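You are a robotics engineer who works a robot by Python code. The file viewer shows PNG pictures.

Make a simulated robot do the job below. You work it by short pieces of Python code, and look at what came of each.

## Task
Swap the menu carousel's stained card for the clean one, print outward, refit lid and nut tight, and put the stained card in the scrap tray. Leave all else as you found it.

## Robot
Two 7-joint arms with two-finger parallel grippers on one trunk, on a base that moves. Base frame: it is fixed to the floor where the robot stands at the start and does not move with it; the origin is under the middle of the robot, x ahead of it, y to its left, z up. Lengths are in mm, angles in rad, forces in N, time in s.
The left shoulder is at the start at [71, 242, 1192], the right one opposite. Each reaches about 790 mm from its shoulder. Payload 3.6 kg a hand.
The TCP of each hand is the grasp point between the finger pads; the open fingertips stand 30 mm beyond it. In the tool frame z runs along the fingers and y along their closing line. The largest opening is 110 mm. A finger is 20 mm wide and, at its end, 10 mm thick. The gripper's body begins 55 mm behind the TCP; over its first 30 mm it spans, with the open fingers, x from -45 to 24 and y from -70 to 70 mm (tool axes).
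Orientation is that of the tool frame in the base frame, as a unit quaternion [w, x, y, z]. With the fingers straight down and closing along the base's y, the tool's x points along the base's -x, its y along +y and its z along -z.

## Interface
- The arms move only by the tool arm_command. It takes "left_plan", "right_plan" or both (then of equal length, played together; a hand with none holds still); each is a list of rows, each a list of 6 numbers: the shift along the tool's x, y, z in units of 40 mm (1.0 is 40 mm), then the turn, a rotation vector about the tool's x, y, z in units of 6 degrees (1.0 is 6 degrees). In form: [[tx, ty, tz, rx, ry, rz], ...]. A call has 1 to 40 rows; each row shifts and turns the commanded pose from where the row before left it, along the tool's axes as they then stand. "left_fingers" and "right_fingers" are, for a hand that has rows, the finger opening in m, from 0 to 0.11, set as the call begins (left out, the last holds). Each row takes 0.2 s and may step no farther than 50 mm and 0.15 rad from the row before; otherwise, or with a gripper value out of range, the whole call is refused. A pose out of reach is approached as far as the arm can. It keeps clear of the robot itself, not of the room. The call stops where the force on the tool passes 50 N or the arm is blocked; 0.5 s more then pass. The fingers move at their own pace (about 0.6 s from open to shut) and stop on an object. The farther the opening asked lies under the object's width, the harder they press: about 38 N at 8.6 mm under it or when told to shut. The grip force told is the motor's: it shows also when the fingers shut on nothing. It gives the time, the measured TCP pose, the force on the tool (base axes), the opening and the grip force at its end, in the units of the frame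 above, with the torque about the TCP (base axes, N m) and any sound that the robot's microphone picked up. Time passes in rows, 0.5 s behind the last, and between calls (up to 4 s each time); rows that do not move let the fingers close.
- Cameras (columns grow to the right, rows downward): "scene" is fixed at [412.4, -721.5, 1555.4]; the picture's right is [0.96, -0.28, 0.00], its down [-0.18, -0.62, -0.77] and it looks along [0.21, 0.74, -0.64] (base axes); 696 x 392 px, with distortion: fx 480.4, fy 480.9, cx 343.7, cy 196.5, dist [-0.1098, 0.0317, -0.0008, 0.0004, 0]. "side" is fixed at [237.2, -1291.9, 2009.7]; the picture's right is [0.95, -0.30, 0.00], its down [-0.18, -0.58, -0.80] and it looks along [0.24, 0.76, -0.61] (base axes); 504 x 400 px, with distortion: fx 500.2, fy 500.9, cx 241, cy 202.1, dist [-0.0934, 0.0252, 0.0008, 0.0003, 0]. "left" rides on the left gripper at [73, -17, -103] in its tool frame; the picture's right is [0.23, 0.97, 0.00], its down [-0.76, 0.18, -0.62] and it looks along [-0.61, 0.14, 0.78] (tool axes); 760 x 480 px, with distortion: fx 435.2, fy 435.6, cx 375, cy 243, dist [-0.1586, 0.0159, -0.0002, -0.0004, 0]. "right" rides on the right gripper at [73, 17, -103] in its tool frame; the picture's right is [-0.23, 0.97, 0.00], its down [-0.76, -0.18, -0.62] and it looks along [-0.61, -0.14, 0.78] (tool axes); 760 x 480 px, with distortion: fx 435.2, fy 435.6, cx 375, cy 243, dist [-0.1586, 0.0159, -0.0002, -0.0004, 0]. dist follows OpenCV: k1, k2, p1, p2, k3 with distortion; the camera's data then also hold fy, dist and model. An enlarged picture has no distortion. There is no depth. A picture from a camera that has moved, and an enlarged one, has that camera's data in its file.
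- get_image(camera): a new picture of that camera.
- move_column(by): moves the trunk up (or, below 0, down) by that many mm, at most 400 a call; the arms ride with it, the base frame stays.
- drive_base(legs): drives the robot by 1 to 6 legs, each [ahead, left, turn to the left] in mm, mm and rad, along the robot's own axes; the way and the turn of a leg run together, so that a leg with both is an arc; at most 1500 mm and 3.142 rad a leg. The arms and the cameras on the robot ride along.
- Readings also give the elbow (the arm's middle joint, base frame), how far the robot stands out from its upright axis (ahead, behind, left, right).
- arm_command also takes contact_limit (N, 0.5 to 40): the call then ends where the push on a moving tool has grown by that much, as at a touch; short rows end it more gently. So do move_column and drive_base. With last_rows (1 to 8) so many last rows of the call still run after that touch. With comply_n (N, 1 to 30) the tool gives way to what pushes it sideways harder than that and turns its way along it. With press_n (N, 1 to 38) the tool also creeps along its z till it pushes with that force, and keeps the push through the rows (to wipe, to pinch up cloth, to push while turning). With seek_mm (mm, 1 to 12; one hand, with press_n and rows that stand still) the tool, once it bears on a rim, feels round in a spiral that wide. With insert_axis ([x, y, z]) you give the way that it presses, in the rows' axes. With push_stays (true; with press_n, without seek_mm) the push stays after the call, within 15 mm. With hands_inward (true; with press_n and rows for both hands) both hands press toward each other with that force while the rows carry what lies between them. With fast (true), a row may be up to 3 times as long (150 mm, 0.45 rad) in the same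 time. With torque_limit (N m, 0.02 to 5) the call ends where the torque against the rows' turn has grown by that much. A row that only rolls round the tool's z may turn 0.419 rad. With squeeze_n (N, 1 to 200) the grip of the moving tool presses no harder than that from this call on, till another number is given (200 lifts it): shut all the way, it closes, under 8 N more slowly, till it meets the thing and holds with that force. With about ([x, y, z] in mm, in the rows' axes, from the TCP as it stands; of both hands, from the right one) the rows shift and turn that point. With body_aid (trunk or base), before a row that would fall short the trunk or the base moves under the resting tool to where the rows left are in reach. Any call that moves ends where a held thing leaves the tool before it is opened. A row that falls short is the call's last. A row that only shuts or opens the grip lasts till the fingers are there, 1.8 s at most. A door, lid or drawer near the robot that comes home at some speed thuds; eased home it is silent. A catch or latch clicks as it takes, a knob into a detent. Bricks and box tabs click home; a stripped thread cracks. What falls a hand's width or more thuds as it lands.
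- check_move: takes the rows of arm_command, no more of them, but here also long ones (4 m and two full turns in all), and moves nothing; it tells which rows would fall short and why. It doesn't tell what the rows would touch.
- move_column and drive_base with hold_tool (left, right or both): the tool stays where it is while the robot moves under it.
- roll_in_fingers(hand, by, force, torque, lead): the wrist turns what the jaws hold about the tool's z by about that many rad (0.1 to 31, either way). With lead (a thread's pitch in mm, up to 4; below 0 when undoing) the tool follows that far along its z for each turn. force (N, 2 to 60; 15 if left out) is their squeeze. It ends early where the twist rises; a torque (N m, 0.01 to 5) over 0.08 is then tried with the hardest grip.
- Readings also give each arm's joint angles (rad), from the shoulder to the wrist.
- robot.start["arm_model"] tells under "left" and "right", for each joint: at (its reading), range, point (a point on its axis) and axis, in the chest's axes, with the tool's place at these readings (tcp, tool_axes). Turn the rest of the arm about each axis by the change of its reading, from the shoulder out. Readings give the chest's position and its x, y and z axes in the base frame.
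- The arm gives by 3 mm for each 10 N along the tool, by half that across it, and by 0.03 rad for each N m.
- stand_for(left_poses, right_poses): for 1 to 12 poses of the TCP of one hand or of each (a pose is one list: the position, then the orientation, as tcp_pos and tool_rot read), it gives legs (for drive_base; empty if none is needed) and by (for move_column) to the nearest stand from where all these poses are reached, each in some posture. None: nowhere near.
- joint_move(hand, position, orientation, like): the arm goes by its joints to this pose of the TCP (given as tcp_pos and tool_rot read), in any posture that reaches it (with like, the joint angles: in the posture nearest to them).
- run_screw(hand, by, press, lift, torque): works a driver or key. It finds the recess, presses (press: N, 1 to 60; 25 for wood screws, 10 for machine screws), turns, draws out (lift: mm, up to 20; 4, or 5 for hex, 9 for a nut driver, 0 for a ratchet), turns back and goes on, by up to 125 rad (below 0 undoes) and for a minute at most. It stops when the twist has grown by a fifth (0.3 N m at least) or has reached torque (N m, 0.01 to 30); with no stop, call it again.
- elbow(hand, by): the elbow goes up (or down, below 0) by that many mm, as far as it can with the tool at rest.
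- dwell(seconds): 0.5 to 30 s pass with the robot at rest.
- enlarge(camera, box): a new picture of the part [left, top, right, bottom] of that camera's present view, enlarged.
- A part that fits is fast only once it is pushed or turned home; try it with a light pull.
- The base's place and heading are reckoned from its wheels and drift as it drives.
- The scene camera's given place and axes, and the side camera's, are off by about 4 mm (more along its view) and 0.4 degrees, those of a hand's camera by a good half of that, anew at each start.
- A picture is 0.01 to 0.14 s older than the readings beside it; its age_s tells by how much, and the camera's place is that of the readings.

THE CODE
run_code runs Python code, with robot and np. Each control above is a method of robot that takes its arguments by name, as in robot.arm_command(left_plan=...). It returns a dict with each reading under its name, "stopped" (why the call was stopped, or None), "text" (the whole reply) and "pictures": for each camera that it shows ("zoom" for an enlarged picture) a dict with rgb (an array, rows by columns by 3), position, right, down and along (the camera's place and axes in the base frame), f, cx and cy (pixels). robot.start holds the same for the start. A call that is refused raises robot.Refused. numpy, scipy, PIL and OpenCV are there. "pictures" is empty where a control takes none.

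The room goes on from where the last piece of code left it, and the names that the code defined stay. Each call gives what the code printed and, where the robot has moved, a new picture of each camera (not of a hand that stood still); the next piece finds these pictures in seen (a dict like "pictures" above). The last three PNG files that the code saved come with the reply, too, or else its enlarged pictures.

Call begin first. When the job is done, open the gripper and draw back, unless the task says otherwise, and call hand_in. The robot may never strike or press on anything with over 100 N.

Request:
begin()

```text
The code runs in /workdir/runs/start0.
time_s: 0.0
left_tcp_pos: [520.9, 204.4, 1222.7]
left_tool_rot: [0.001, -0.001, 1.0, 0.0]
left_ft_force: [0.5, 0.5, 0.8]
left_moment: [-0.01, -0.04, -0.01]
left_opening: 110.0
left_grip_force: 0.2
left_joint angles: [2.297, 0.565, -1.784, 1.361, 2.82, -2.225, 1.585]
left_elbow: [306.7, 384.0, 1342.6]
right_tcp_pos: [358.2, -203.2, 1181.2]
right_tool_rot: [0.0, 0.0, 1.0, -0.001]
right_ft_force: [0.1, 0.5, 0.7]
right_moment: [0.01, -0.01, 0.02]
right_opening: 110.1
right_grip_force: 0.0
right_joint angles: [2.124, 0.883, -1.395, 2.135, -1.922, 2.316, -2.651]
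right_elbow: [270.7, -465.9, 1283.9]
trunk travel left (down, up): [-307.0, 456.0]
robot x, y, heading: [-1.6, -3.9, -0.0]
stands out: [574.0, 270.0, 458.0, 531.0]
chest position: [50.9, 0.8, 1193.7]
chest axes: [[0.99, 0.0, -0.1414], [0.0, 1.0, 0.0], [0.1414, 0.0, 0.99]]
at 0 s; pictures: scene, right, left, side
```

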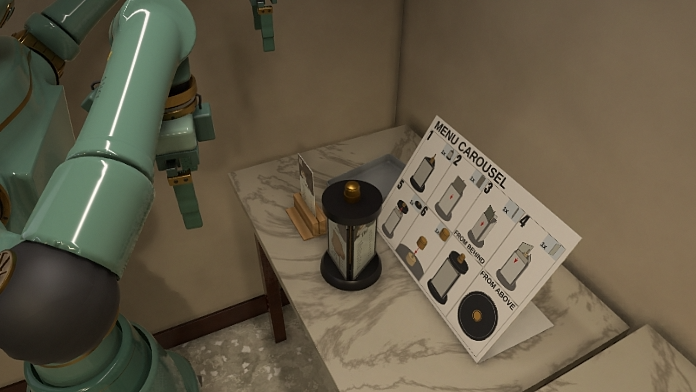

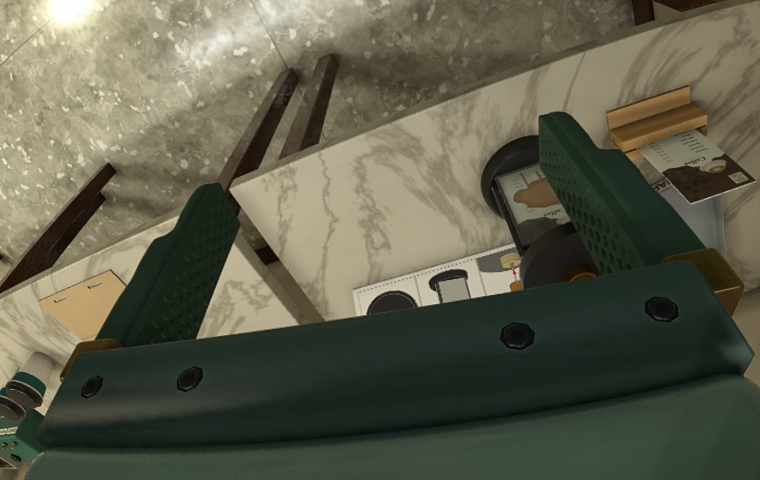

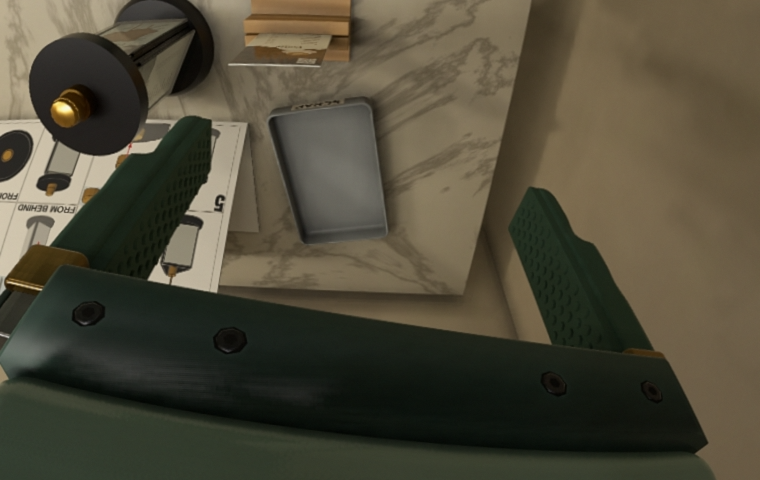

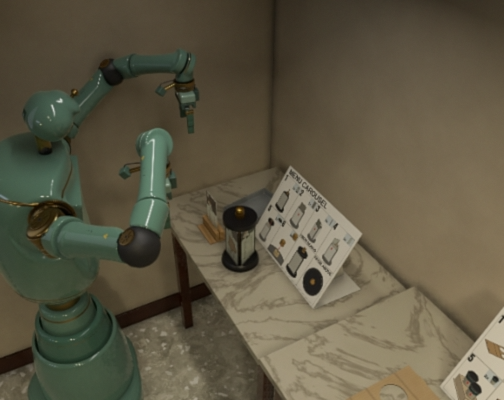

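```python
from PIL import Image
import cv2
def save(p,n):
    Image.fromarray(p['rgb'] if isinstance(p,dict) else p).save(n)
r=robot.enlarge(camera='scene',box=[375,105,590,245]); save(r['pictures']['zoom'],'a.png')
r=robot.enlarge(camera='scene',box=[375,195,590,370]); save(r['pictures']['zoom'],'b.png')
r=robot.enlarge(camera='scene',box=[270,140,420,300]); save(r['pictures']['zoom'],'c.png')
print({k:v for k,v in r['pictures']['zoom'].items() if k!='rgb'}, r['pictures']['zoom']['rgb'].shape)
print(robot.start.keys())
for c in robot.start['pictures']: print(c,{k:v for k,v in robot.start['pictures'][c].items() if k!='rgb'})
print(robot.start['arm_model'])
```

```text
{'position': array([ 412.4, -721.5, 1555.4]), 'right': array([ 0.9608, -0.2772,  0.    ]), 'down': array([-0.178 , -0.6171, -0.7665]), 'along': array([ 0.2125,  0.7365, -0.6422]), 'f': 1162.6, 'cx': 344.7, 'cy': 137.0, 'age_s': 0.13} (390, 696, 3)
dict_keys(['stopped', 'text', 'time_s', 'left_tcp_pos', 'left_tool_rot', 'left_ft_force', 'left_moment', 'left_opening', 'left_grip_force', 'left_joint angles', 'left_elbow', 'right_tcp_pos', 'right_tool_rot', 'right_ft_force', 'right_moment', 'right_opening', 'right_grip_force', 'right_joint angles', 'right_elbow', 'trunk travel left (down, up)', 'robot x, y, heading', 'stands out', 'chest position', 'chest axes', 'pictures', 'arm_model'])
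scene {'position': array([ 412.4, -721.5, 1555.4]), 'right': array([ 0.9608, -0.2772,  0.    ]), 'down': array([-0.178 , -0.6171, -0.7665]), 'along': array([ 0.2125,  0.7365, -0.6422]), 'f': 480.4, 'cx': 343.7, 'cy': 196.5, 'fy': 480.9, 'dist': array([-0.1098,  0.0317, -0.0008,  0.0004,  0.    ]), 'model': 'radial', 'age_s': 0.13}
right {'position': array([ 284.2, -185.5, 1286.1]), 'right': array([2.284e-01, 9.735e-01, 5.000e-04]), 'down': array([ 0.7614, -0.1789,  0.6231]), 'along': array([ 0.6067, -0.1419, -0.7821]), 'f': 435.2, 'cx': 375.0, 'cy': 243.0, 'fy': 435.6, 'dist': array([-0.1586,  0.0159, -0.0002, -0.0004,  0.    ]), 'model': 'radial', 'age_s': 0.111}
left {'position': array([ 449.5,  186.7, 1324.6]), 'right': array([-0.2289,  0.9734, -0.0014]), 'down': array([0.7598, 0.1796, 0.6248]), 'along': array([ 0.6084,  0.142 , -0.7808]), 'f': 435.2, 'cx': 375.0, 'cy': 243.0, 'fy': 435.6, 'dist': array([-0.1586,  0.0159, -0.0002, -0.0004,  0.    ]), 'model': 'radial', 'age_s': 0.117}
side {'position': array([  237.2, -1291.9,  2009.7]), 'right': array([ 0.9533, -0.3019,  0.    ]), 'down': array([-0.183 , -0.578 , -0.7952]), 'along': array([ 0.2401,  0.7581, -0.6063]), 'f': 500.2, 'cx': 241.0, 'cy': 202.1, 'fy': 500.9, 'dist': array([-0.0934,  0.0252,  0.0008,  0.0003,  0.    ]), 'model': 'radial', 'age_s': 0.113}
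{'left': {'at': [2.29703, 0.56566, -1.78373, 1.36205, 2.82115, -2.22564, 1.58546], 'range': [[-1.15192, 2.96706], [-0.40143, 2.56563], [-2.56563, 2.56563], [0.03491, 2.51327], [-2.86234, 2.86234], [-2.86234, 2.86234], [-3.00197, 3.00197]], 'point': [[19.3, 173.7, 0.2], [19.3, 241.7, 0.2], [78.4, 291.9, 52.7], [231.7, 384.9, 180.7], [306.5, 341.0, 223.5], [434.0, 204.6, 282.6], [441.8, 204.6, 228.2]], 'axis': [[0.0, -1.0, 0.0], [-0.6644, 0.0, 0.7474], [-0.631, -0.5359, -0.5609], [0.5648, 0.1784, -0.8057], [-0.6511, 0.6963, -0.3022], [-0.9281, 0.012, 0.3721], [-0.1421, 0.0002, 0.9899]], 'slides': [False, False, False, False, False, False, False], 'tcp': [461.0, 204.6, 94.6], 'tool_axes': [[-0.9899, -0.0009, -0.1421], [-0.0009, 1.0, -0.0004], [0.1421, -0.0002, -0.9899]]}, 'right': {'at': [2.12354, 0.88349, -1.39365, 2.13419, -1.92143, 2.3157, -2.65168], 'range': [[-1.15192, 2.96706], [-0.40143, 2.56563], [-2.56563, 2.56563], [0.03491, 2.51327], [-2.86234, 2.86234], [-2.86234, 2.86234], [-3.00197, 3.00197]], 'point': [[19.3, -173.7, 0.2], [19.3, -241.7, 0.2], [69.9, -314.0, 31.4], [203.9, -464.6, 120.3], [242.5, -387.2, 163.5], [277.9, -203.0, 219.6], [285.7, -203.0, 165.1]], 'axis': [[0.0, -1.0, 0.0], [0.5254, 0.0, -0.8508], [0.5398, -0.7729, 0.3334], [-0.6331, -0.1118, 0.766], [0.1808, 0.9408, 0.2867], [-0.3333, 0.764, -0.5524], [0.1409, 0.0003, -0.99]], 'slides': [False, False, False, False, False, False, False], 'tcp': [304.7, -202.9, 31.5], 'tool_axes': [[-0.99, -0.0004, -0.1409], [-0.0005, 1.0, 0.0002], [0.1409, 0.0003, -0.99]]}}
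at 0 s; pictures: a.png, b.png, c.png
```

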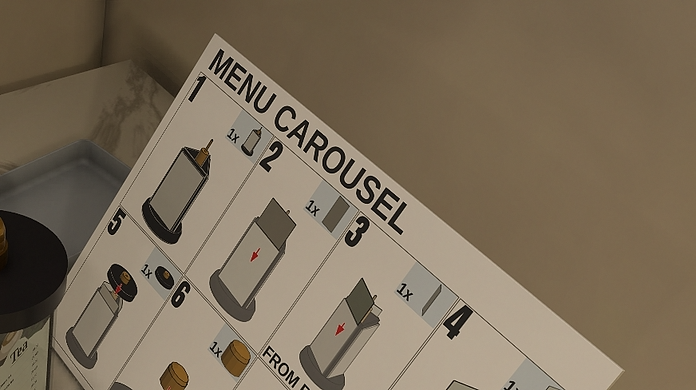

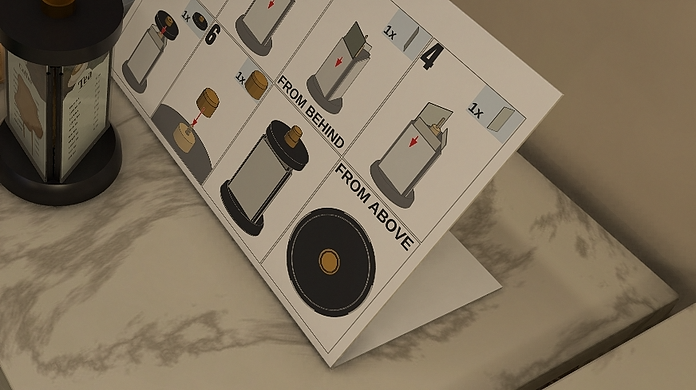

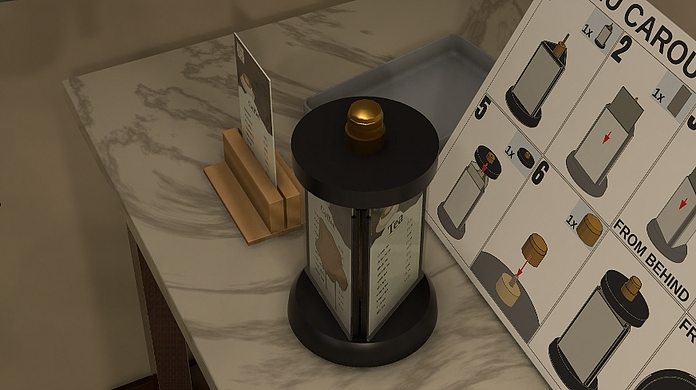

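```python
def zoom(cam,box,n):
    r=robot.enlarge(camera=cam,box=box); p=r['pictures']['zoom']; save(p,n); return p
z1=zoom('scene',[300,170,410,235],'a.png')
z2=zoom('scene',[300,225,410,295],'b.png')
z3=zoom('scene',[380,195,490,290],'c.png')
```

```text
at 0 s; pictures: a.png, b.png, c.png
```

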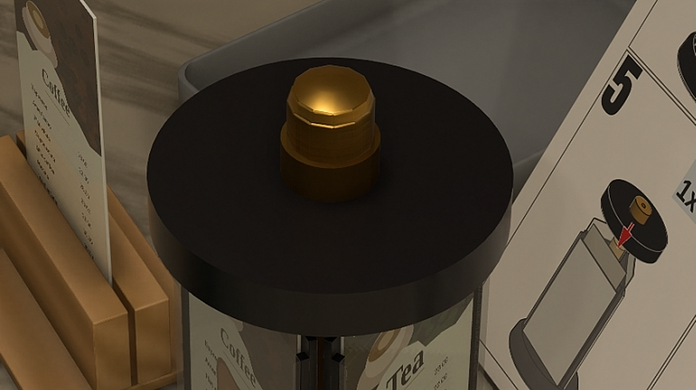

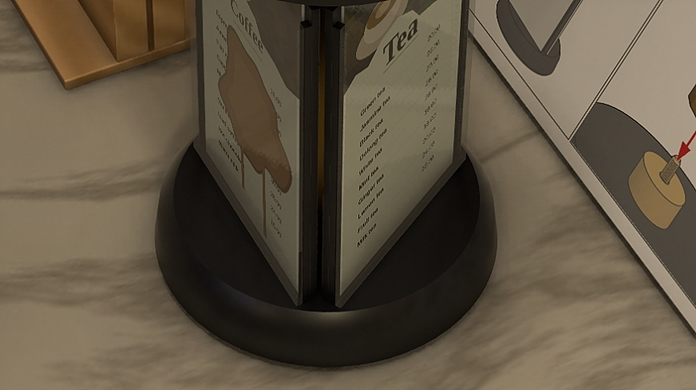

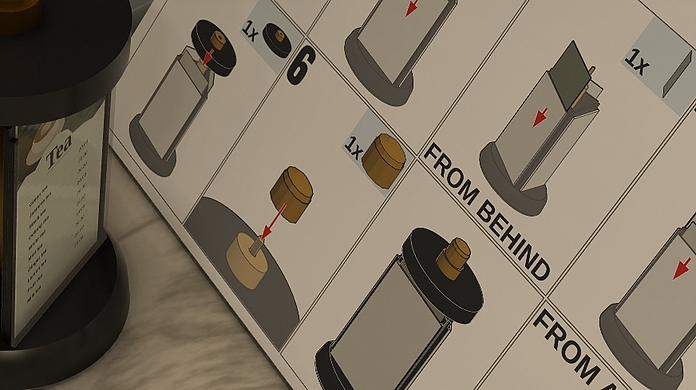

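```python
z4=zoom('left',[10,0,260,160],'a.png')
z5=zoom('left',[210,0,400,130],'b.png')
z6=zoom('right',[470,80,760,290],'c.png')
```

```text
at 0 s; pictures: a.png, b.png, c.png
```

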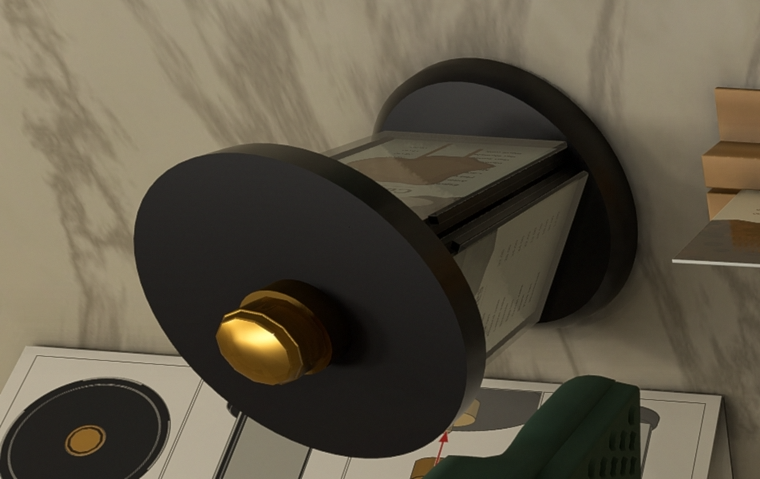

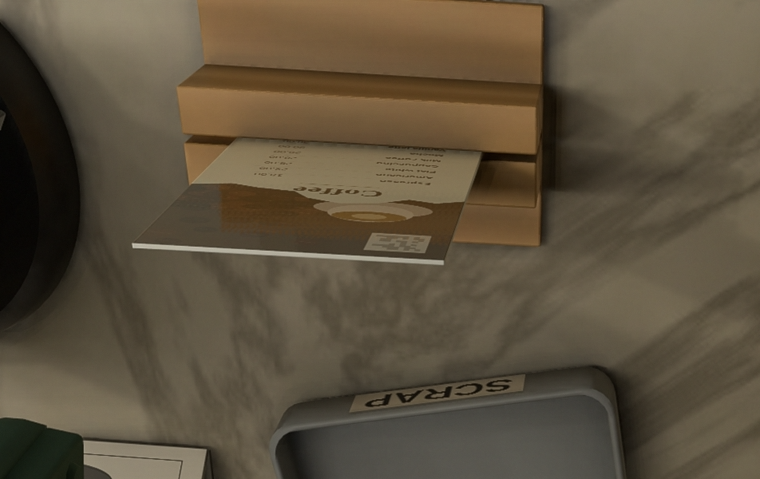

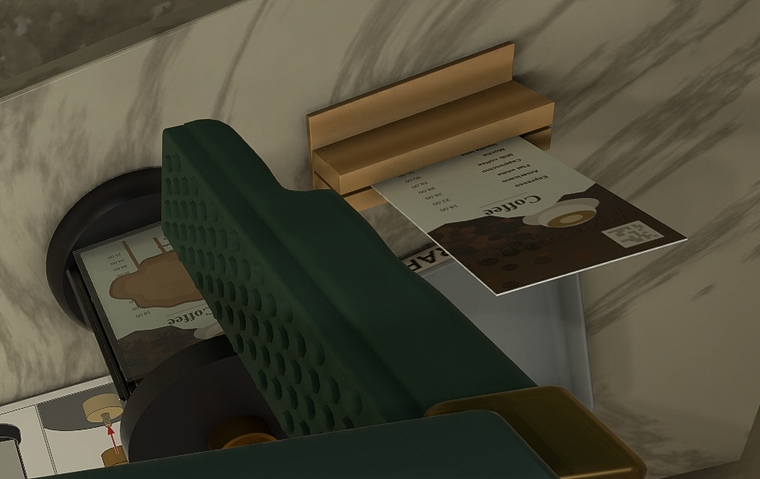

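```python
from scipy.spatial.transform import Rotation as Rot
np.set_printoptions(precision=2,suppress=True,linewidth=160)
def ray(p,u,v):
    fx=p['f']; fy=p.get('fy',fx)
    if 'dist' in p and p['dist'] is not None:
        K=np.array([[fx,0,p['cx']],[0,fy,p['cy']],[0,0,1.]])
        xy=cv2.undistortPointsIter(np.array([[[u,v]]],float),K,np.array(p['dist'],float),None,None,(cv2.TERM_CRITERIA_COUNT|cv2.TERM_CRITERIA_EPS,50,1e-9))[0,0]
    else: xy=np.array([(u-p['cx'])/fx,(v-p['cy'])/fy])
    d=xy[0]*np.array(p['right'])+xy[1]*np.array(p['down'])+np.array(p['along'])
    return np.array(p['position'],float),d/np.linalg.norm(d)
def tri(*obs):
    A=np.zeros((3,3));b=np.zeros(3);rs=[ray(*o) for o in obs]
    for o,d in rs:
        M=np.eye(3)-np.outer(d,d);A+=M;b+=M@o
    X=np.linalg.solve(A,b)
    return X,np.array([np.linalg.norm(np.cross(X-o,d)) for o,d in rs])
def onz(p,u,v,z):
    o,d=ray(p,u,v); return o+d*(z-o[2])/d[2]
def proj(p,X):
    X=np.atleast_2d(np.array(X,float))-p['position']
    c=np.stack([X@p['right'],X@p['down'],X@p['along']],1)
    x=c[:,0]/c[:,2];y=c[:,1]/c[:,2]
    if 'dist' in p and p['dist'] is not None:
        k1,k2,p1,p2,k3=p['dist'];r2=x*x+y*y;s=1+k1*r2+k2*r2*r2+k3*r2**3
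        x,y=x*s+2*p1*x*y+p2*(r2+2*x*x),y*s+p1*(r2+2*y*y)+2*p2*x*y
    return np.stack([p['cx']+p['f']*x,p['cy']+p.get('fy',p['f'])*y],1)
S0=robot.start['pictures']
zc=zoom('scene',[270,140,420,300],'c.png')
print('nut top',tri((z1,331,89),(z4,256,350)))
print('card top near',tri((zc,272,79),(z5,133,246),(z6,497,294)))
print('card top far',tri((zc,235,32),(z5,443,262),(z6,687,239)))
print('stand corner',tri((zc,248,244),(z6,307,114)))
print('stand corner2',tri((zc,203,169),(z6,514,42)))
print('table corner',tri((S0['scene'],229,172),(S0['side'],169,197)))
print('table corner back',tri((S0['scene'],407,125),(S0['left'],463,294),(S0['side'],275,167)))
print('pane bottom',tri((z2,302,305),(z4,384,131)))
```

```text
nut top (array([626.39, -47.3 , 993.75]), array([3.25, 3.25]))
card top near (array([580.04,  84.89, 937.14]), array([2.85, 3.39, 2.03]))
card top far (array([564.67, 164.97, 938.03]), array([4.1 , 3.63, 2.14]))
stand corner (array([543.69,  63.45, 761.8 ]), array([2.44, 2.44]))
stand corner2 (array([522.72, 180.33, 764.97]), array([3.51, 3.51]))
table corner (array([ 405.08,    7.67, 1037.87]), array([7.45, 7.45]))
table corner back (array([961.79, 471.67, 762.81]), array([2.71, 3.95, 4.31]))
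pane bottom (array([ 600.97, -100.46,  787.75]), array([2.97, 2.97]))
at 0 s; pictures: c.png
```

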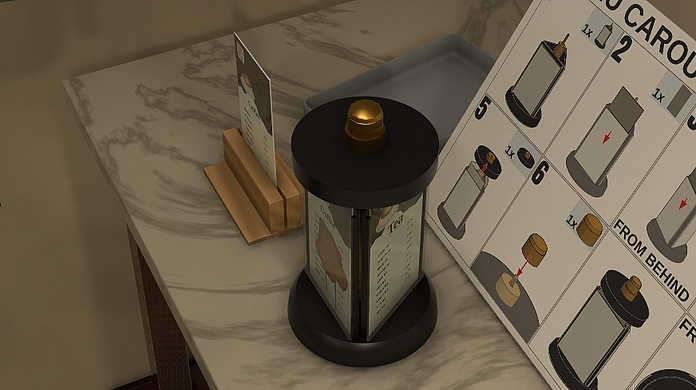

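```python
R0=np.diag([-1.,1,-1])
def Rz(a): return Rot.from_euler('z',a,degrees=True).as_matrix()
def Ry(a): return Rot.from_euler('y',a,degrees=True).as_matrix()
def Rx(a): return Rot.from_euler('x',a,degrees=True).as_matrix()
def down(yaw=0,pitch=0): return Rz(yaw)@Ry(-pitch)@R0   # pitch>0: fingers point forward
def q2R(q): return Rot.from_quat([q[1],q[2],q[3],q[0]]).as_matrix()
def R2q(R):
    q=Rot.from_matrix(R).as_quat(); return [float(q[3]),float(q[0]),float(q[1]),float(q[2])]
ST={'r':robot.start}
def upd(r):
    ST['r']=r; return r
def pose(h):
    r=ST['r']; return np.array(r[h+'_tcp_pos'],float),q2R(r[h+'_tool_rot'])
def rows_to(p0,Ra,p1,Rb,step=25,astep=0.1,n=None):
    rv=Rot.from_matrix(Ra.T@Rb).as_rotvec()
    if n is None: n=int(max(1,np.ceil(np.linalg.norm(p1-p0)/step),np.ceil(np.linalg.norm(rv)/astep)))
    rows=[];R=Ra.copy();dp=(p1-p0)/n;dR=Rot.from_rotvec(rv/n).as_matrix()
    for i in range(n):
        rows.append([float(x) for x in list(R.T@dp/40)+list(np.degrees(rv/n)/6)]);R=R@dR
    return rows
def show(r,h):
    p=np.array(r[h+'_tcp_pos']);R=q2R(r[h+'_tool_rot'])
    print(h,'t',r['time_s'],'p',p,'z',R[:,2].round(3).tolist(),'yaw %.1f'%np.degrees(np.arctan2(-R[0,1],R[1,1])),'F',r[h+'_ft_force'],'M',r[h+'_moment'],'open',r[h+'_opening'],'grip',r[h+'_grip_force'],'STOP:'+str(r['stopped']) if r['stopped'] else '')
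    for l in r['text'].split('\n'):
        if 'sound' in l.lower() or 'heard' in l.lower(): print('   ',l)
def go(h,p=None,R=None,d=None,step=25,astep=0.1,fingers=None,hold=0,quiet=False,**kw):
    p0,Ra=pose(h)
    p1=p0.copy() if p is None else np.array(p,float)
    if d is not None: p1=p1+np.array(d,float)
    Rb=Ra if R is None else R
    rows=rows_to(p0,Ra,p1,Rb,step,astep)+[[0.]*6]*hold
    while rows:
        a={h+'_plan':rows[:40]};rows=rows[40:]
        if fingers is not None:a[h+'_fingers']=fingers/1000
        r=upd(robot.arm_command(**a,**kw))
        if r['stopped']:break
    if not quiet: show(r,h)
    return r
def chk(h,*wps):
    p0,Ra=pose(h);rows=[]
    for p,R in wps:
        p=np.array(p,float);rows+=rows_to(p0,Ra,p,R,step=60,astep=0.3);p0,Ra=p,R
    r=robot.check_move(**{h+'_plan':rows});print(r['text']);return r
def grip(h,mm,n=4,**kw):
    r=upd(robot.arm_command(**{h+'_plan':[[0.]*6]*n,h+'_fingers':mm/1000},**kw));show(r,h);return r
def img(c): return robot.get_image(camera=c)['pictures'][c]
print('sheet top L',tri((S0['scene'],437,114),(S0['side'],289,165)),'R',tri((S0['scene'],581,237),(S0['side'],362,232)))
print('sheet bot R',onz(S0['scene'],477,362,761),'bot L',onz(S0['left'],247,122,761))
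chk('right',([500,-60,1120],down(11)))
r=go('right',[500,-60,1120],down(11))
print(r['text'])
```

```text
sheet top L (array([ 851.23,   81.22, 1036.4 ]), array([0.2, 0.2])) R (array([ 935.99, -306.39, 1015.69]), array([1.96, 1.96]))
sheet bot R [ 780.23 -337.5   761.  ] bot L [720.39  67.19 761.  ]
every row is in reach
right t 2.5 p [ 500.1  -59.  1121.6] z [-0.004, 0.002, -1.0] yaw 11.0 F [-0.6, -0.5, 0.0] M [0.0, 0.03, 0.0] open 110.1 grip 0.0 
time_s: 2.5
left_tcp_pos: [520.6, 204.4, 1222.8]
left_tool_rot: [0.001, 0.0, 1.0, 0.0]
left_ft_force: [0.2, 0.1, -0.7]
left_moment: [0.0, -0.03, 0.01]
left_opening: 110.0
left_grip_force: 0.0
left_joint angles: [2.297, 0.565, -1.784, 1.363, 2.822, -2.225, 1.585]
left_elbow: [306.7, 384.0, 1342.6]
right_tcp_pos: [500.1, -59.0, 1121.6]
right_tool_rot: [-0.002, -0.096, 0.995, 0.001]
right_ft_force: [-0.6, -0.5, 0.0]
right_moment: [0.0, 0.03, 0.0]
right_opening: 110.1
right_grip_force: 0.0
right_joint angles: [1.983, 0.316, -1.566, 1.477, -2.021, 2.077, -2.864]
right_elbow: [363.6, -309.6, 1271.9]
right joints allow a turn about the tool's z of: [6.283, -0.175]
trunk travel left (down, up): [-307.0, 456.0]
robot x, y, heading: [-1.6, -3.9, -0.0]
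stands out: [574.0, 270.0, 458.0, 373.0]
chest position: [50.8, 0.7, 1193.7]
chest axes: [[0.99, 0.0, -0.1413], [0.0001, 1.0, 0.0001], [0.1413, -0.0001, 0.99]]
at 2 s; pictures: scene, right, side
```

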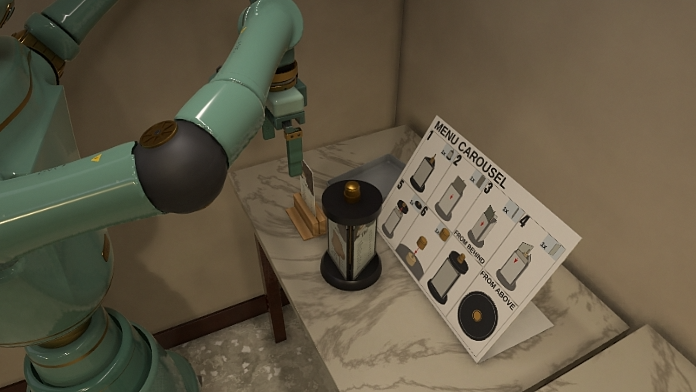

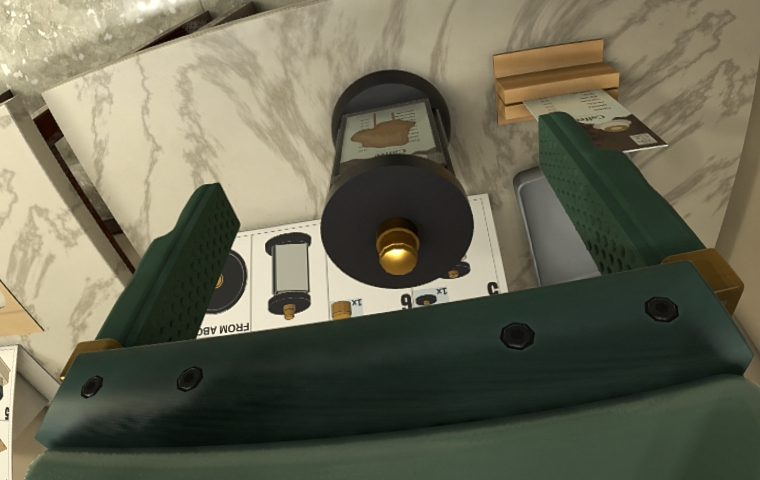

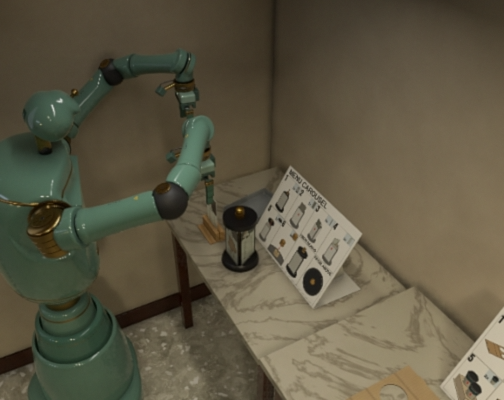

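```python
VIEWS=[]
def snap(h,tag=''):
    r=robot.get_image(camera=h); p=dict(r['pictures'][h]); 
    p['hand']=h; p['tcp'],p['R']=pose(h); p['tag']=tag; VIEWS.append(p); return p
print(robot.get_image(camera='right').keys())
go('left',[430,330,1230],down(0))
snap('right')
zA=zoom('right',[290,60,510,300],'a.png')
for p,R in [([540,-150,1080],down(15)),([560,-40,1080],down(-15)),([560,50,1080],down(-45))]:
    go('right',p,R); robot.dwell(seconds=0.5); snap('right')
save(VIEWS[1],'b.png');save(VIEWS[2],'c.png')
```

```text
dict_keys(['stopped', 'text', 'taken', 'pictures'])
left t 3.3 p [ 509.3  218.6 1222.6] z [0.002, 0.002, -1.0] yaw 0.0 F [-0.3, 0.3, 0.0] M [0.01, 0.01, 0.0] open 110.0 grip 0.1 STOP:stopped in row 3 (left hand): the arm was blocked (forearm on something outside); the commanded pose is now the measured one
right t 5.4 p [ 538.  -148.4 1082.7] z [-0.002, -0.0, -1.0] yaw 14.9 F [0.0, 0.0, 1.0] M [-0.01, -0.02, -0.02] open 110.1 grip 0.1 
right t 8.3 p [ 561.2  -41.4 1080.3] z [-0.0, -0.002, -1.0] yaw -15.4 F [-0.7, 0.0, 0.2] M [0.01, -0.02, 0.01] open 110.1 grip 0.1 
right t 10.4 p [ 559.5   50.7 1080.5] z [0.003, 0.003, -1.0] yaw -45.3 F [0.8, 1.0, 0.4] M [0.02, 0.02, 0.02] open 110.1 grip 0.1
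at 11 s; pictures: scene, right, left, side, a.png, b.png, c.png
```

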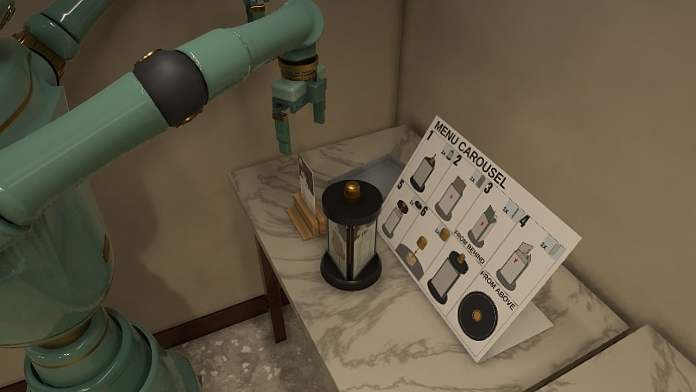

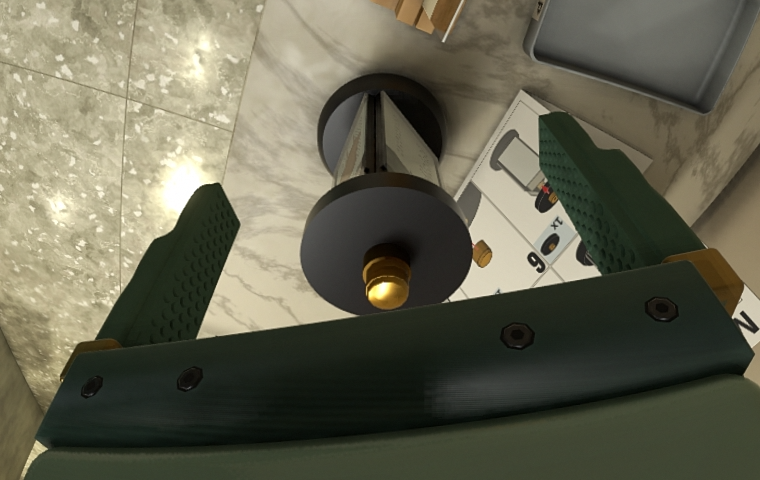

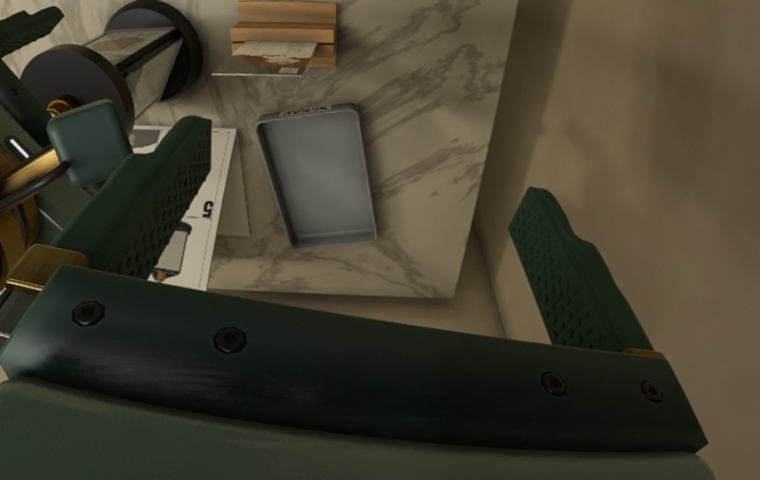

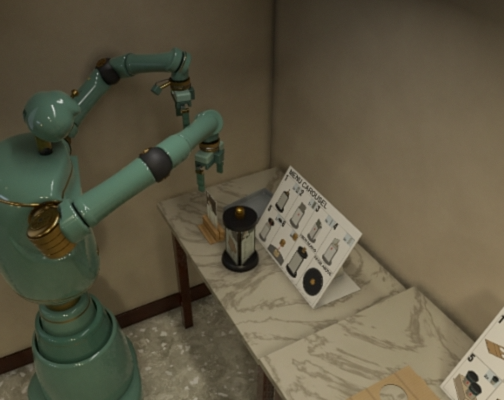

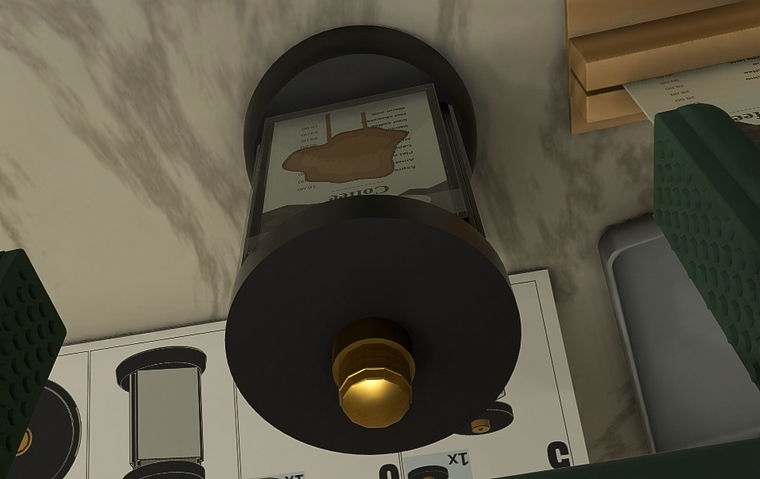

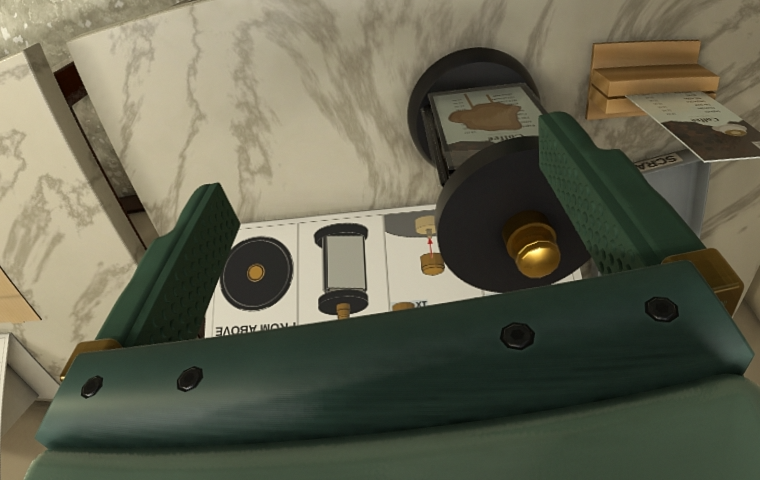

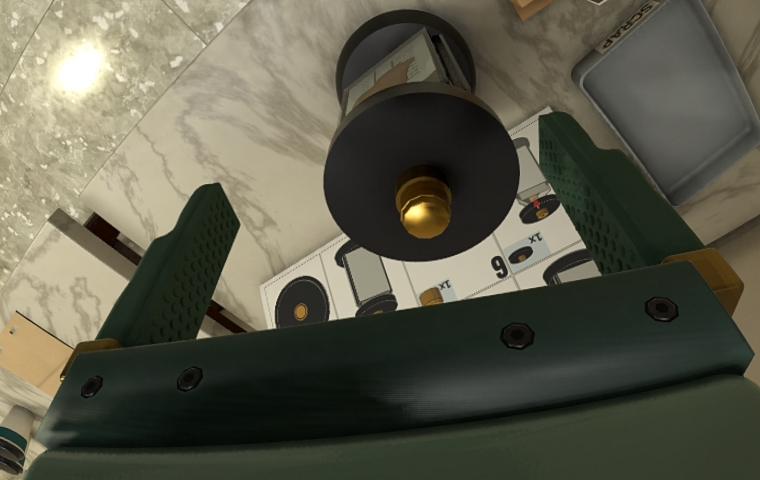

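```python
r=ST['r'];print(r['text'])
print('table left edge',onz(S0['left'],463,294,761),onz(S0['left'],531,0,761), onz(S0['scene'],229,172,761))
print('wall corner',tri((S0['scene'],399,60),(S0['side'],274,110)))
print('skirting',onz(S0['side'],0,378,0),onz(S0['side'],180,309,0),onz(S0['scene'],160,351,0),onz(S0['scene'],265,313,0))
r=go('left',[521,200,1223],down(0),step=8)
print(r['left_elbow'],r['stands out'])
```

```text
time_s: 10.4
left_tcp_pos: [509.5, 218.9, 1222.6]
left_tool_rot: [0.001, 0.0, 1.0, 0.0]
left_ft_force: [-0.3, -1.0, 0.6]
left_moment: [0.0, -0.03, 0.0]
left_opening: 110.0
left_grip_force: 0.0
left_joint angles: [2.314, 0.627, -1.78, 1.429, 2.831, -2.241, 1.604]
left_elbow: [292.4, 402.4, 1336.4]
right_tcp_pos: [559.5, 50.7, 1080.5]
right_tool_rot: [0.001, 0.385, 0.923, 0.002]
right_ft_force: [0.8, 1.0, 0.4]
right_moment: [0.02, 0.02, 0.02]
right_opening: 110.1
right_grip_force: 0.1
right_joint angles: [2.082, -0.194, -2.049, 0.817, -1.468, 1.745, -2.009]
right_elbow: [360.5, -157.6, 1284.4]
right joints allow a turn about the tool's z of: [5.061, -0.873]
the left forearm leant on something, up to 10 N
trunk travel left (down, up): [-307.0, 456.0]
robot x, y, heading: [-1.6, -3.9, -0.0]
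stands out: [617.0, 270.0, 473.0, 305.0]
chest position: [52.9, -1.4, 1192.4]
chest axes: [[0.9898, 0.0, -0.1424], [0.0001, 1.0, 0.0009], [0.1424, -0.0009, 0.9898]]
stops so far: 1
table left edge [968.63 475.05 761.  ] [478.59 386.99 761.  ] [400.1  378.35 761.  ]
wall corner (array([1338.45, 1460.94,  510.51]), array([3.12, 3.12]))
skirting [-438.14  278.62    0.  ] [454.36 444.24   0.  ] [ 22.88 392.61   0.  ] [431.02 461.92   0.  ]
left t 12.1 p [ 519.2  202.5 1224.4] z [-0.002, 0.0, -1.0] yaw -0.2 F [-2.1, 4.8, 1.4] M [0.03, 0.07, -0.19] open 109.3 grip 0.1 
[307.2, 384.1, 1339.2] [618.0, 270.0, 456.0, 304.0]
at 12 s; pictures: scene, left, side
```

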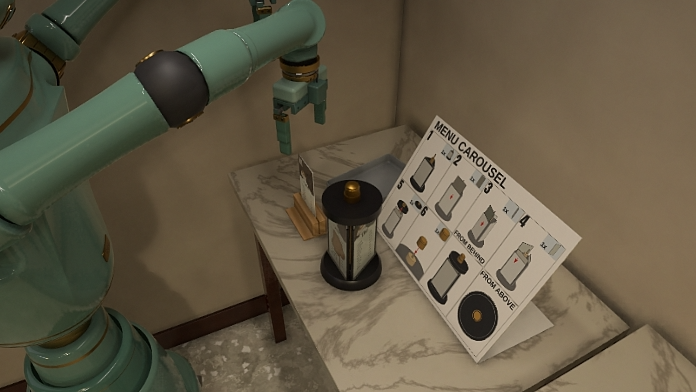

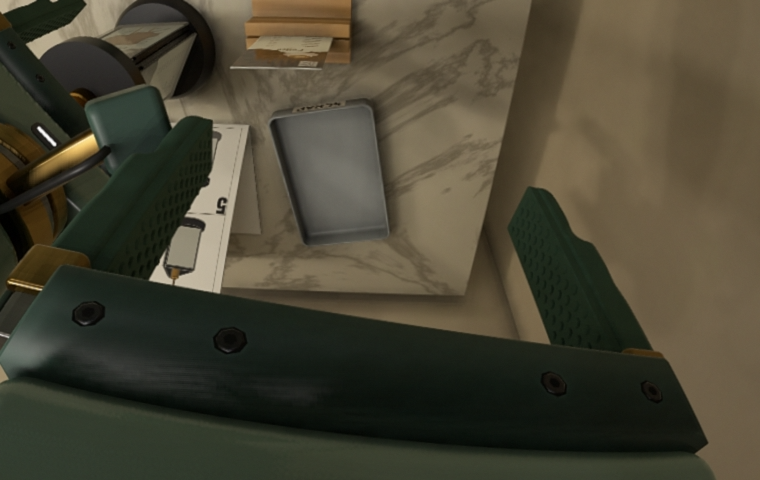

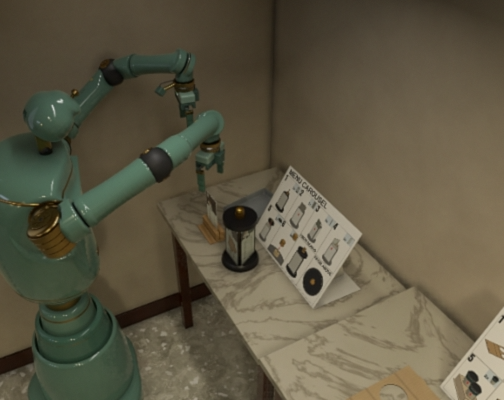

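```python
print(ST['r']['text'])
r=go('right',d=[0,-90,0],step=12)
show(r,'left'); print(r['text'])
```

```text
time_s: 12.1
left_tcp_pos: [519.2, 202.5, 1224.4]
left_tool_rot: [-0.001, 0.002, 1.0, 0.0]
left_ft_force: [-2.1, 4.8, 1.4]
left_moment: [0.03, 0.07, -0.19]
left_opening: 109.3
left_grip_force: 0.1
left_joint angles: [2.3, 0.562, -1.778, 1.363, 2.831, -2.238, 1.595]
left_elbow: [307.2, 384.1, 1339.2]
right_tcp_pos: [560.0, 50.1, 1080.0]
right_tool_rot: [-0.004, 0.382, 0.924, 0.005]
right_ft_force: [3.7, -6.4, -1.9]
right_moment: [0.48, 0.31, -0.07]
right_opening: 110.1
right_grip_force: 0.1
right_joint angles: [2.077, -0.187, -2.046, 0.812, -1.464, 1.745, -2.023]
right_elbow: [358.2, -158.8, 1290.3]
left joints allow a turn about the tool's z of: [4.887, -1.571]
the left forearm leant on something, up to 8 N
trunk travel left (down, up): [-307.0, 456.0]
robot x, y, heading: [-1.6, -3.9, -0.0]
stands out: [618.0, 270.0, 456.0, 304.0]
chest position: [51.7, 1.0, 1193.6]
chest axes: [[0.9898, 0.0, -0.1423], [0.0, 1.0, -0.0001], [0.1423, 0.0001, 0.9898]]
stops so far: 1
right t 14.1 p [ 558.6  -38.7 1080.5] z [0.004, 0.005, -1.0] yaw -44.8 F [0.1, 0.4, 0.6] M [0.01, 0.01, -0.03] open 110.1 grip 0.0 
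left t 14.1 p [ 520.8  201.3 1224.5] z [-0.002, -0.0, -1.0] yaw 0.1 F [0.1, 0.3, 0.2] M [0.06, 0.0, -0.03] open 110.0 grip 0.0 
time_s: 14.1
left_tcp_pos: [520.8, 201.3, 1224.5]
left_tool_rot: [-0.001, -0.001, 1.0, 0.0]
left_ft_force: [0.1, 0.3, 0.2]
left_moment: [0.06, 0.0, -0.03]
left_opening: 110.0
left_grip_force: 0.0
left_joint angles: [2.286, 0.562, -1.775, 1.368, 2.815, -2.222, 1.595]
left_elbow: [305.1, 382.6, 1342.9]
right_tcp_pos: [558.6, -38.7, 1080.5]
right_tool_rot: [0.001, 0.381, 0.925, 0.003]
right_ft_force: [0.1, 0.4, 0.6]
right_moment: [0.01, 0.01, -0.03]
right_opening: 110.1
right_grip_force: 0.0
right_joint angles: [2.149, 0.093, -2.077, 1.161, -1.466, 1.628, -1.957]
right_elbow: [359.2, -248.9, 1310.7]
right joints allow a turn about the tool's z of: [5.061, -1.047]
trunk travel left (down, up): [-307.0, 456.0]
robot x, y, heading: [-1.6, -3.9, -0.0]
stands out: [616.0, 270.0, 457.0, 322.0]
chest position: [50.7, -0.1, 1196.0]
chest axes: [[0.9903, 0.0, -0.1392], [0.0, 1.0, -0.0001], [0.1392, 0.0001, 0.9903]]
stops so far: 1
at 14 s; pictures: scene, right, side
```

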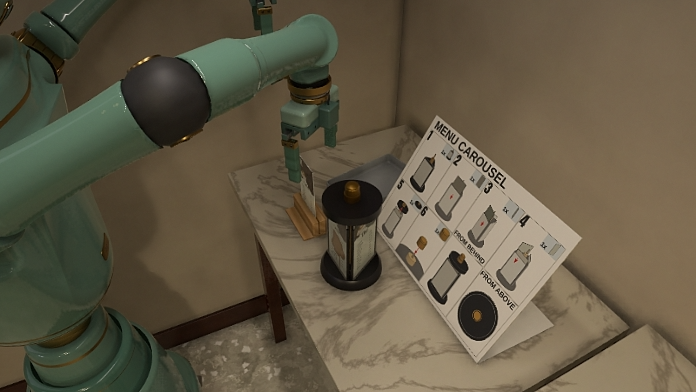

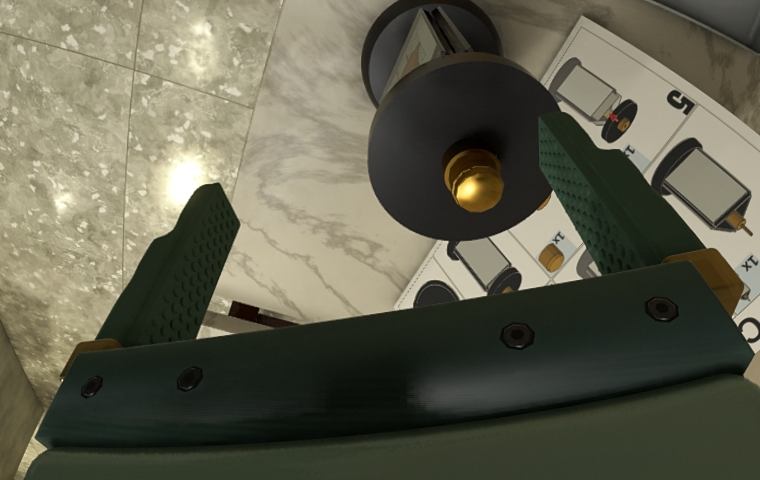

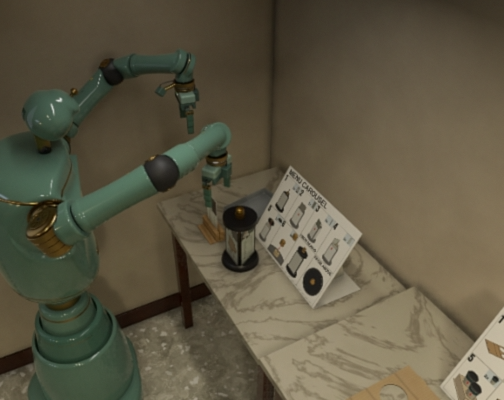

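```python
go('right',[480,-160,1160],down(-30))
r=upd(robot.drive_base(legs=[[0,-150,0],[0,0,0.19],[130,0,0]]))
print(r['text'])
```

```text
right t 16.6 p [ 481.6 -161.9 1160.9] z [0.001, -0.004, -1.0] yaw -30.0 F [-0.2, 1.1, -0.1] M [-0.01, 0.0, 0.01] open 110.1 grip 0.0 
time_s: 20.7
left_tcp_pos: [598.6, 168.1, 1222.1]
left_tool_rot: [-0.001, -0.095, 0.995, -0.001]
left_ft_force: [0.8, 0.2, -0.6]
left_moment: [0.0, 0.04, -0.03]
left_opening: 110.0
left_grip_force: 0.1
left_joint angles: [2.286, 0.562, -1.775, 1.368, 2.815, -2.222, 1.595]
left_elbow: [354.6, 309.1, 1343.0]
right_tcp_pos: [629.7, -194.3, 1160.8]
right_tool_rot: [0.001, 0.166, 0.986, -0.002]
right_ft_force: [-0.2, -0.2, -0.9]
right_moment: [0.02, 0.02, -0.02]
right_opening: 110.1
right_grip_force: 0.2
right_joint angles: [2.447, 0.525, -2.093, 1.665, -1.494, 1.735, -2.22]
right_elbow: [481.2, -441.3, 1373.2]
trunk travel left (down, up): [-310.0, 453.0]
robot x, y, heading: [127.2, -127.5, 0.193]
stands out: [574.0, 309.0, 456.0, 452.0]
chest position: [177.0, -117.9, 1196.8]
chest axes: [[0.9721, 0.1885, -0.1398], [-0.1903, 0.9817, 0.0], [0.1372, 0.0266, 0.9902]]
stops so far: 1
at 21 s; pictures: scene, right, left, side
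```

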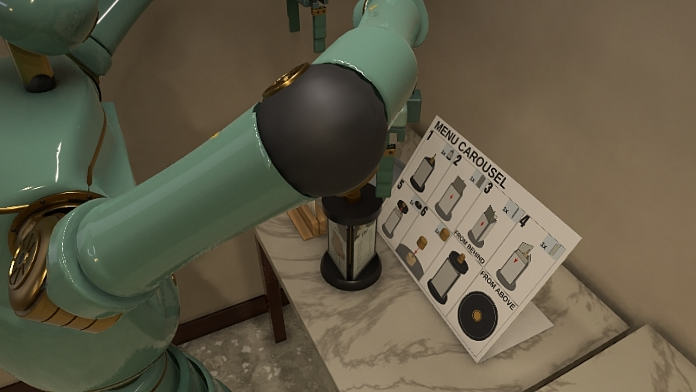

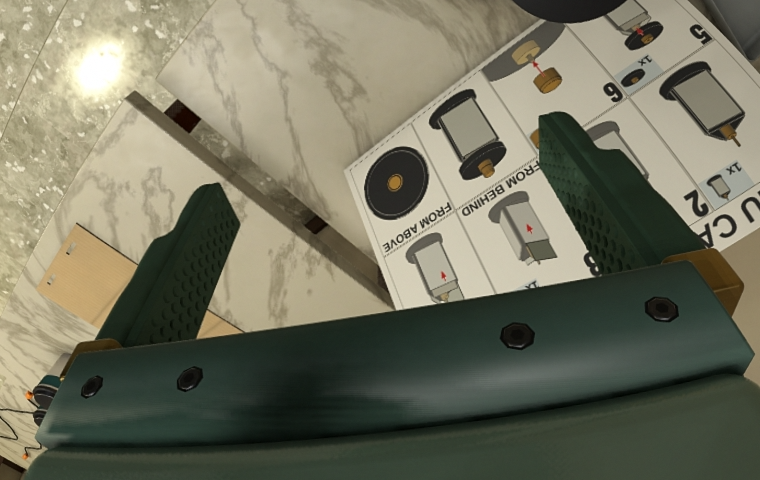

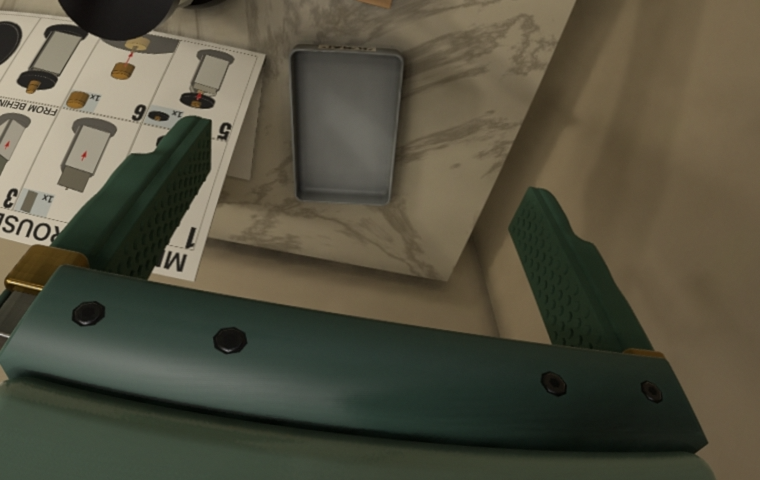

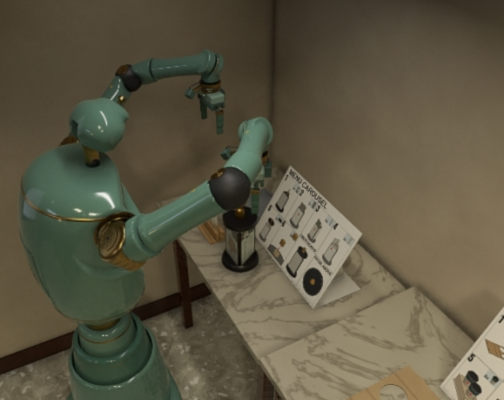

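```python
def wallgap(r=None):
    e=(r or ST['r'])['left_elbow']; return 339-(-0.191*e[0]+0.982*e[1])
def goL(p=None,R=None,d=None,chunk=60,**kw):
    p0,Ra=pose('left'); p1=p0.copy() if p is None else np.array(p,float)
    if d is not None:p1=p1+np.array(d,float)
    Rb=Ra if R is None else R
    rv=Rot.from_matrix(Ra.T@Rb).as_rotvec()
    n=int(max(1,np.ceil(np.linalg.norm(p1-p0)/chunk),np.ceil(np.linalg.norm(rv)/0.35)))
    for i in range(1,n+1):
        g0=wallgap()
        r=go('left',p0+(p1-p0)*i/n,Ra@Rot.from_rotvec(rv*i/n).as_matrix(),quiet=True,**kw)
        if r['stopped']:break
        if wallgap()<50 and wallgap()<g0-1 and i<n: print('WALL NEAR');show(r,'left');raise RuntimeError('wall near')
    show(r,'left');print('   wallgap %.0f'%wallgap());return r
OLD=VIEWS;VIEWS=[]
snap('left');snap('right')
goL([640,240,1240],down(11)); snap('left')
for p,R in [([540,-170,1080],down(15)),([520,-60,1080],down(5)),([570,-20,1085],down(-35)),([620,-10,1085],down(-75)),([540,-50,1075],down(-10,-15)),([530,-70,1060],down(0,20))]:
    r=go('right',p,R)
    if r['stopped']:break
    upd(robot.dwell(seconds=0.5)); snap('right')
save(VIEWS[-4],'a.png');save(VIEWS[-3],'b.png');save(VIEWS[-2],'c.png')
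```

```text
left t 23.1 p [ 640.   240.9 1239.9] z [-0.002, -0.004, -1.0] yaw 10.9 F [0.3, -0.2, 0.3] M [-0.03, -0.01, 0.03] open 110.0 grip 0.2 
   wallgap 124
right t 24.7 p [ 539.6 -170.2 1081.4] z [0.003, -0.006, -1.0] yaw 15.2 F [-0.4, -0.2, -0.1] M [0.02, -0.01, -0.03] open 110.1 grip 0.0 
right t 27.4 p [ 520.4  -59.4 1079.7] z [0.002, 0.004, -1.0] yaw 5.3 F [0.1, -0.2, -0.2] M [0.03, -0.01, 0.01] open 110.1 grip 0.0 
right t 30.1 p [ 570.9  -20.  1084.2] z [-0.008, -0.004, -1.0] yaw -35.4 F [0.4, 0.7, -0.6] M [-0.02, -0.01, 0.02] open 110.1 grip 0.1 
right t 32.5 p [ 621.3  -10.8 1083.3] z [0.006, 0.001, -1.0] yaw -75.0 F [0.3, -0.8, 0.8] M [0.01, 0.0, 0.0] open 110.1 grip 0.0 
right t 35.8 p [ 536.9  -50.6 1078.1] z [-0.257, 0.046, -0.965] yaw -10.0 F [1.1, 0.0, -0.1] M [0.0, -0.02, -0.05] open 110.1 grip 0.0 
right t 38.0 p [ 530.5  -71.1 1060.6] z [0.341, 0.0, -0.94] yaw -0.0 F [0.2, 0.3, 0.5] M [0.02, 0.0, -0.03] open 110.1 grip 0.0
at 39 s; pictures: scene, right, left, side, a.png, b.png, c.png
```

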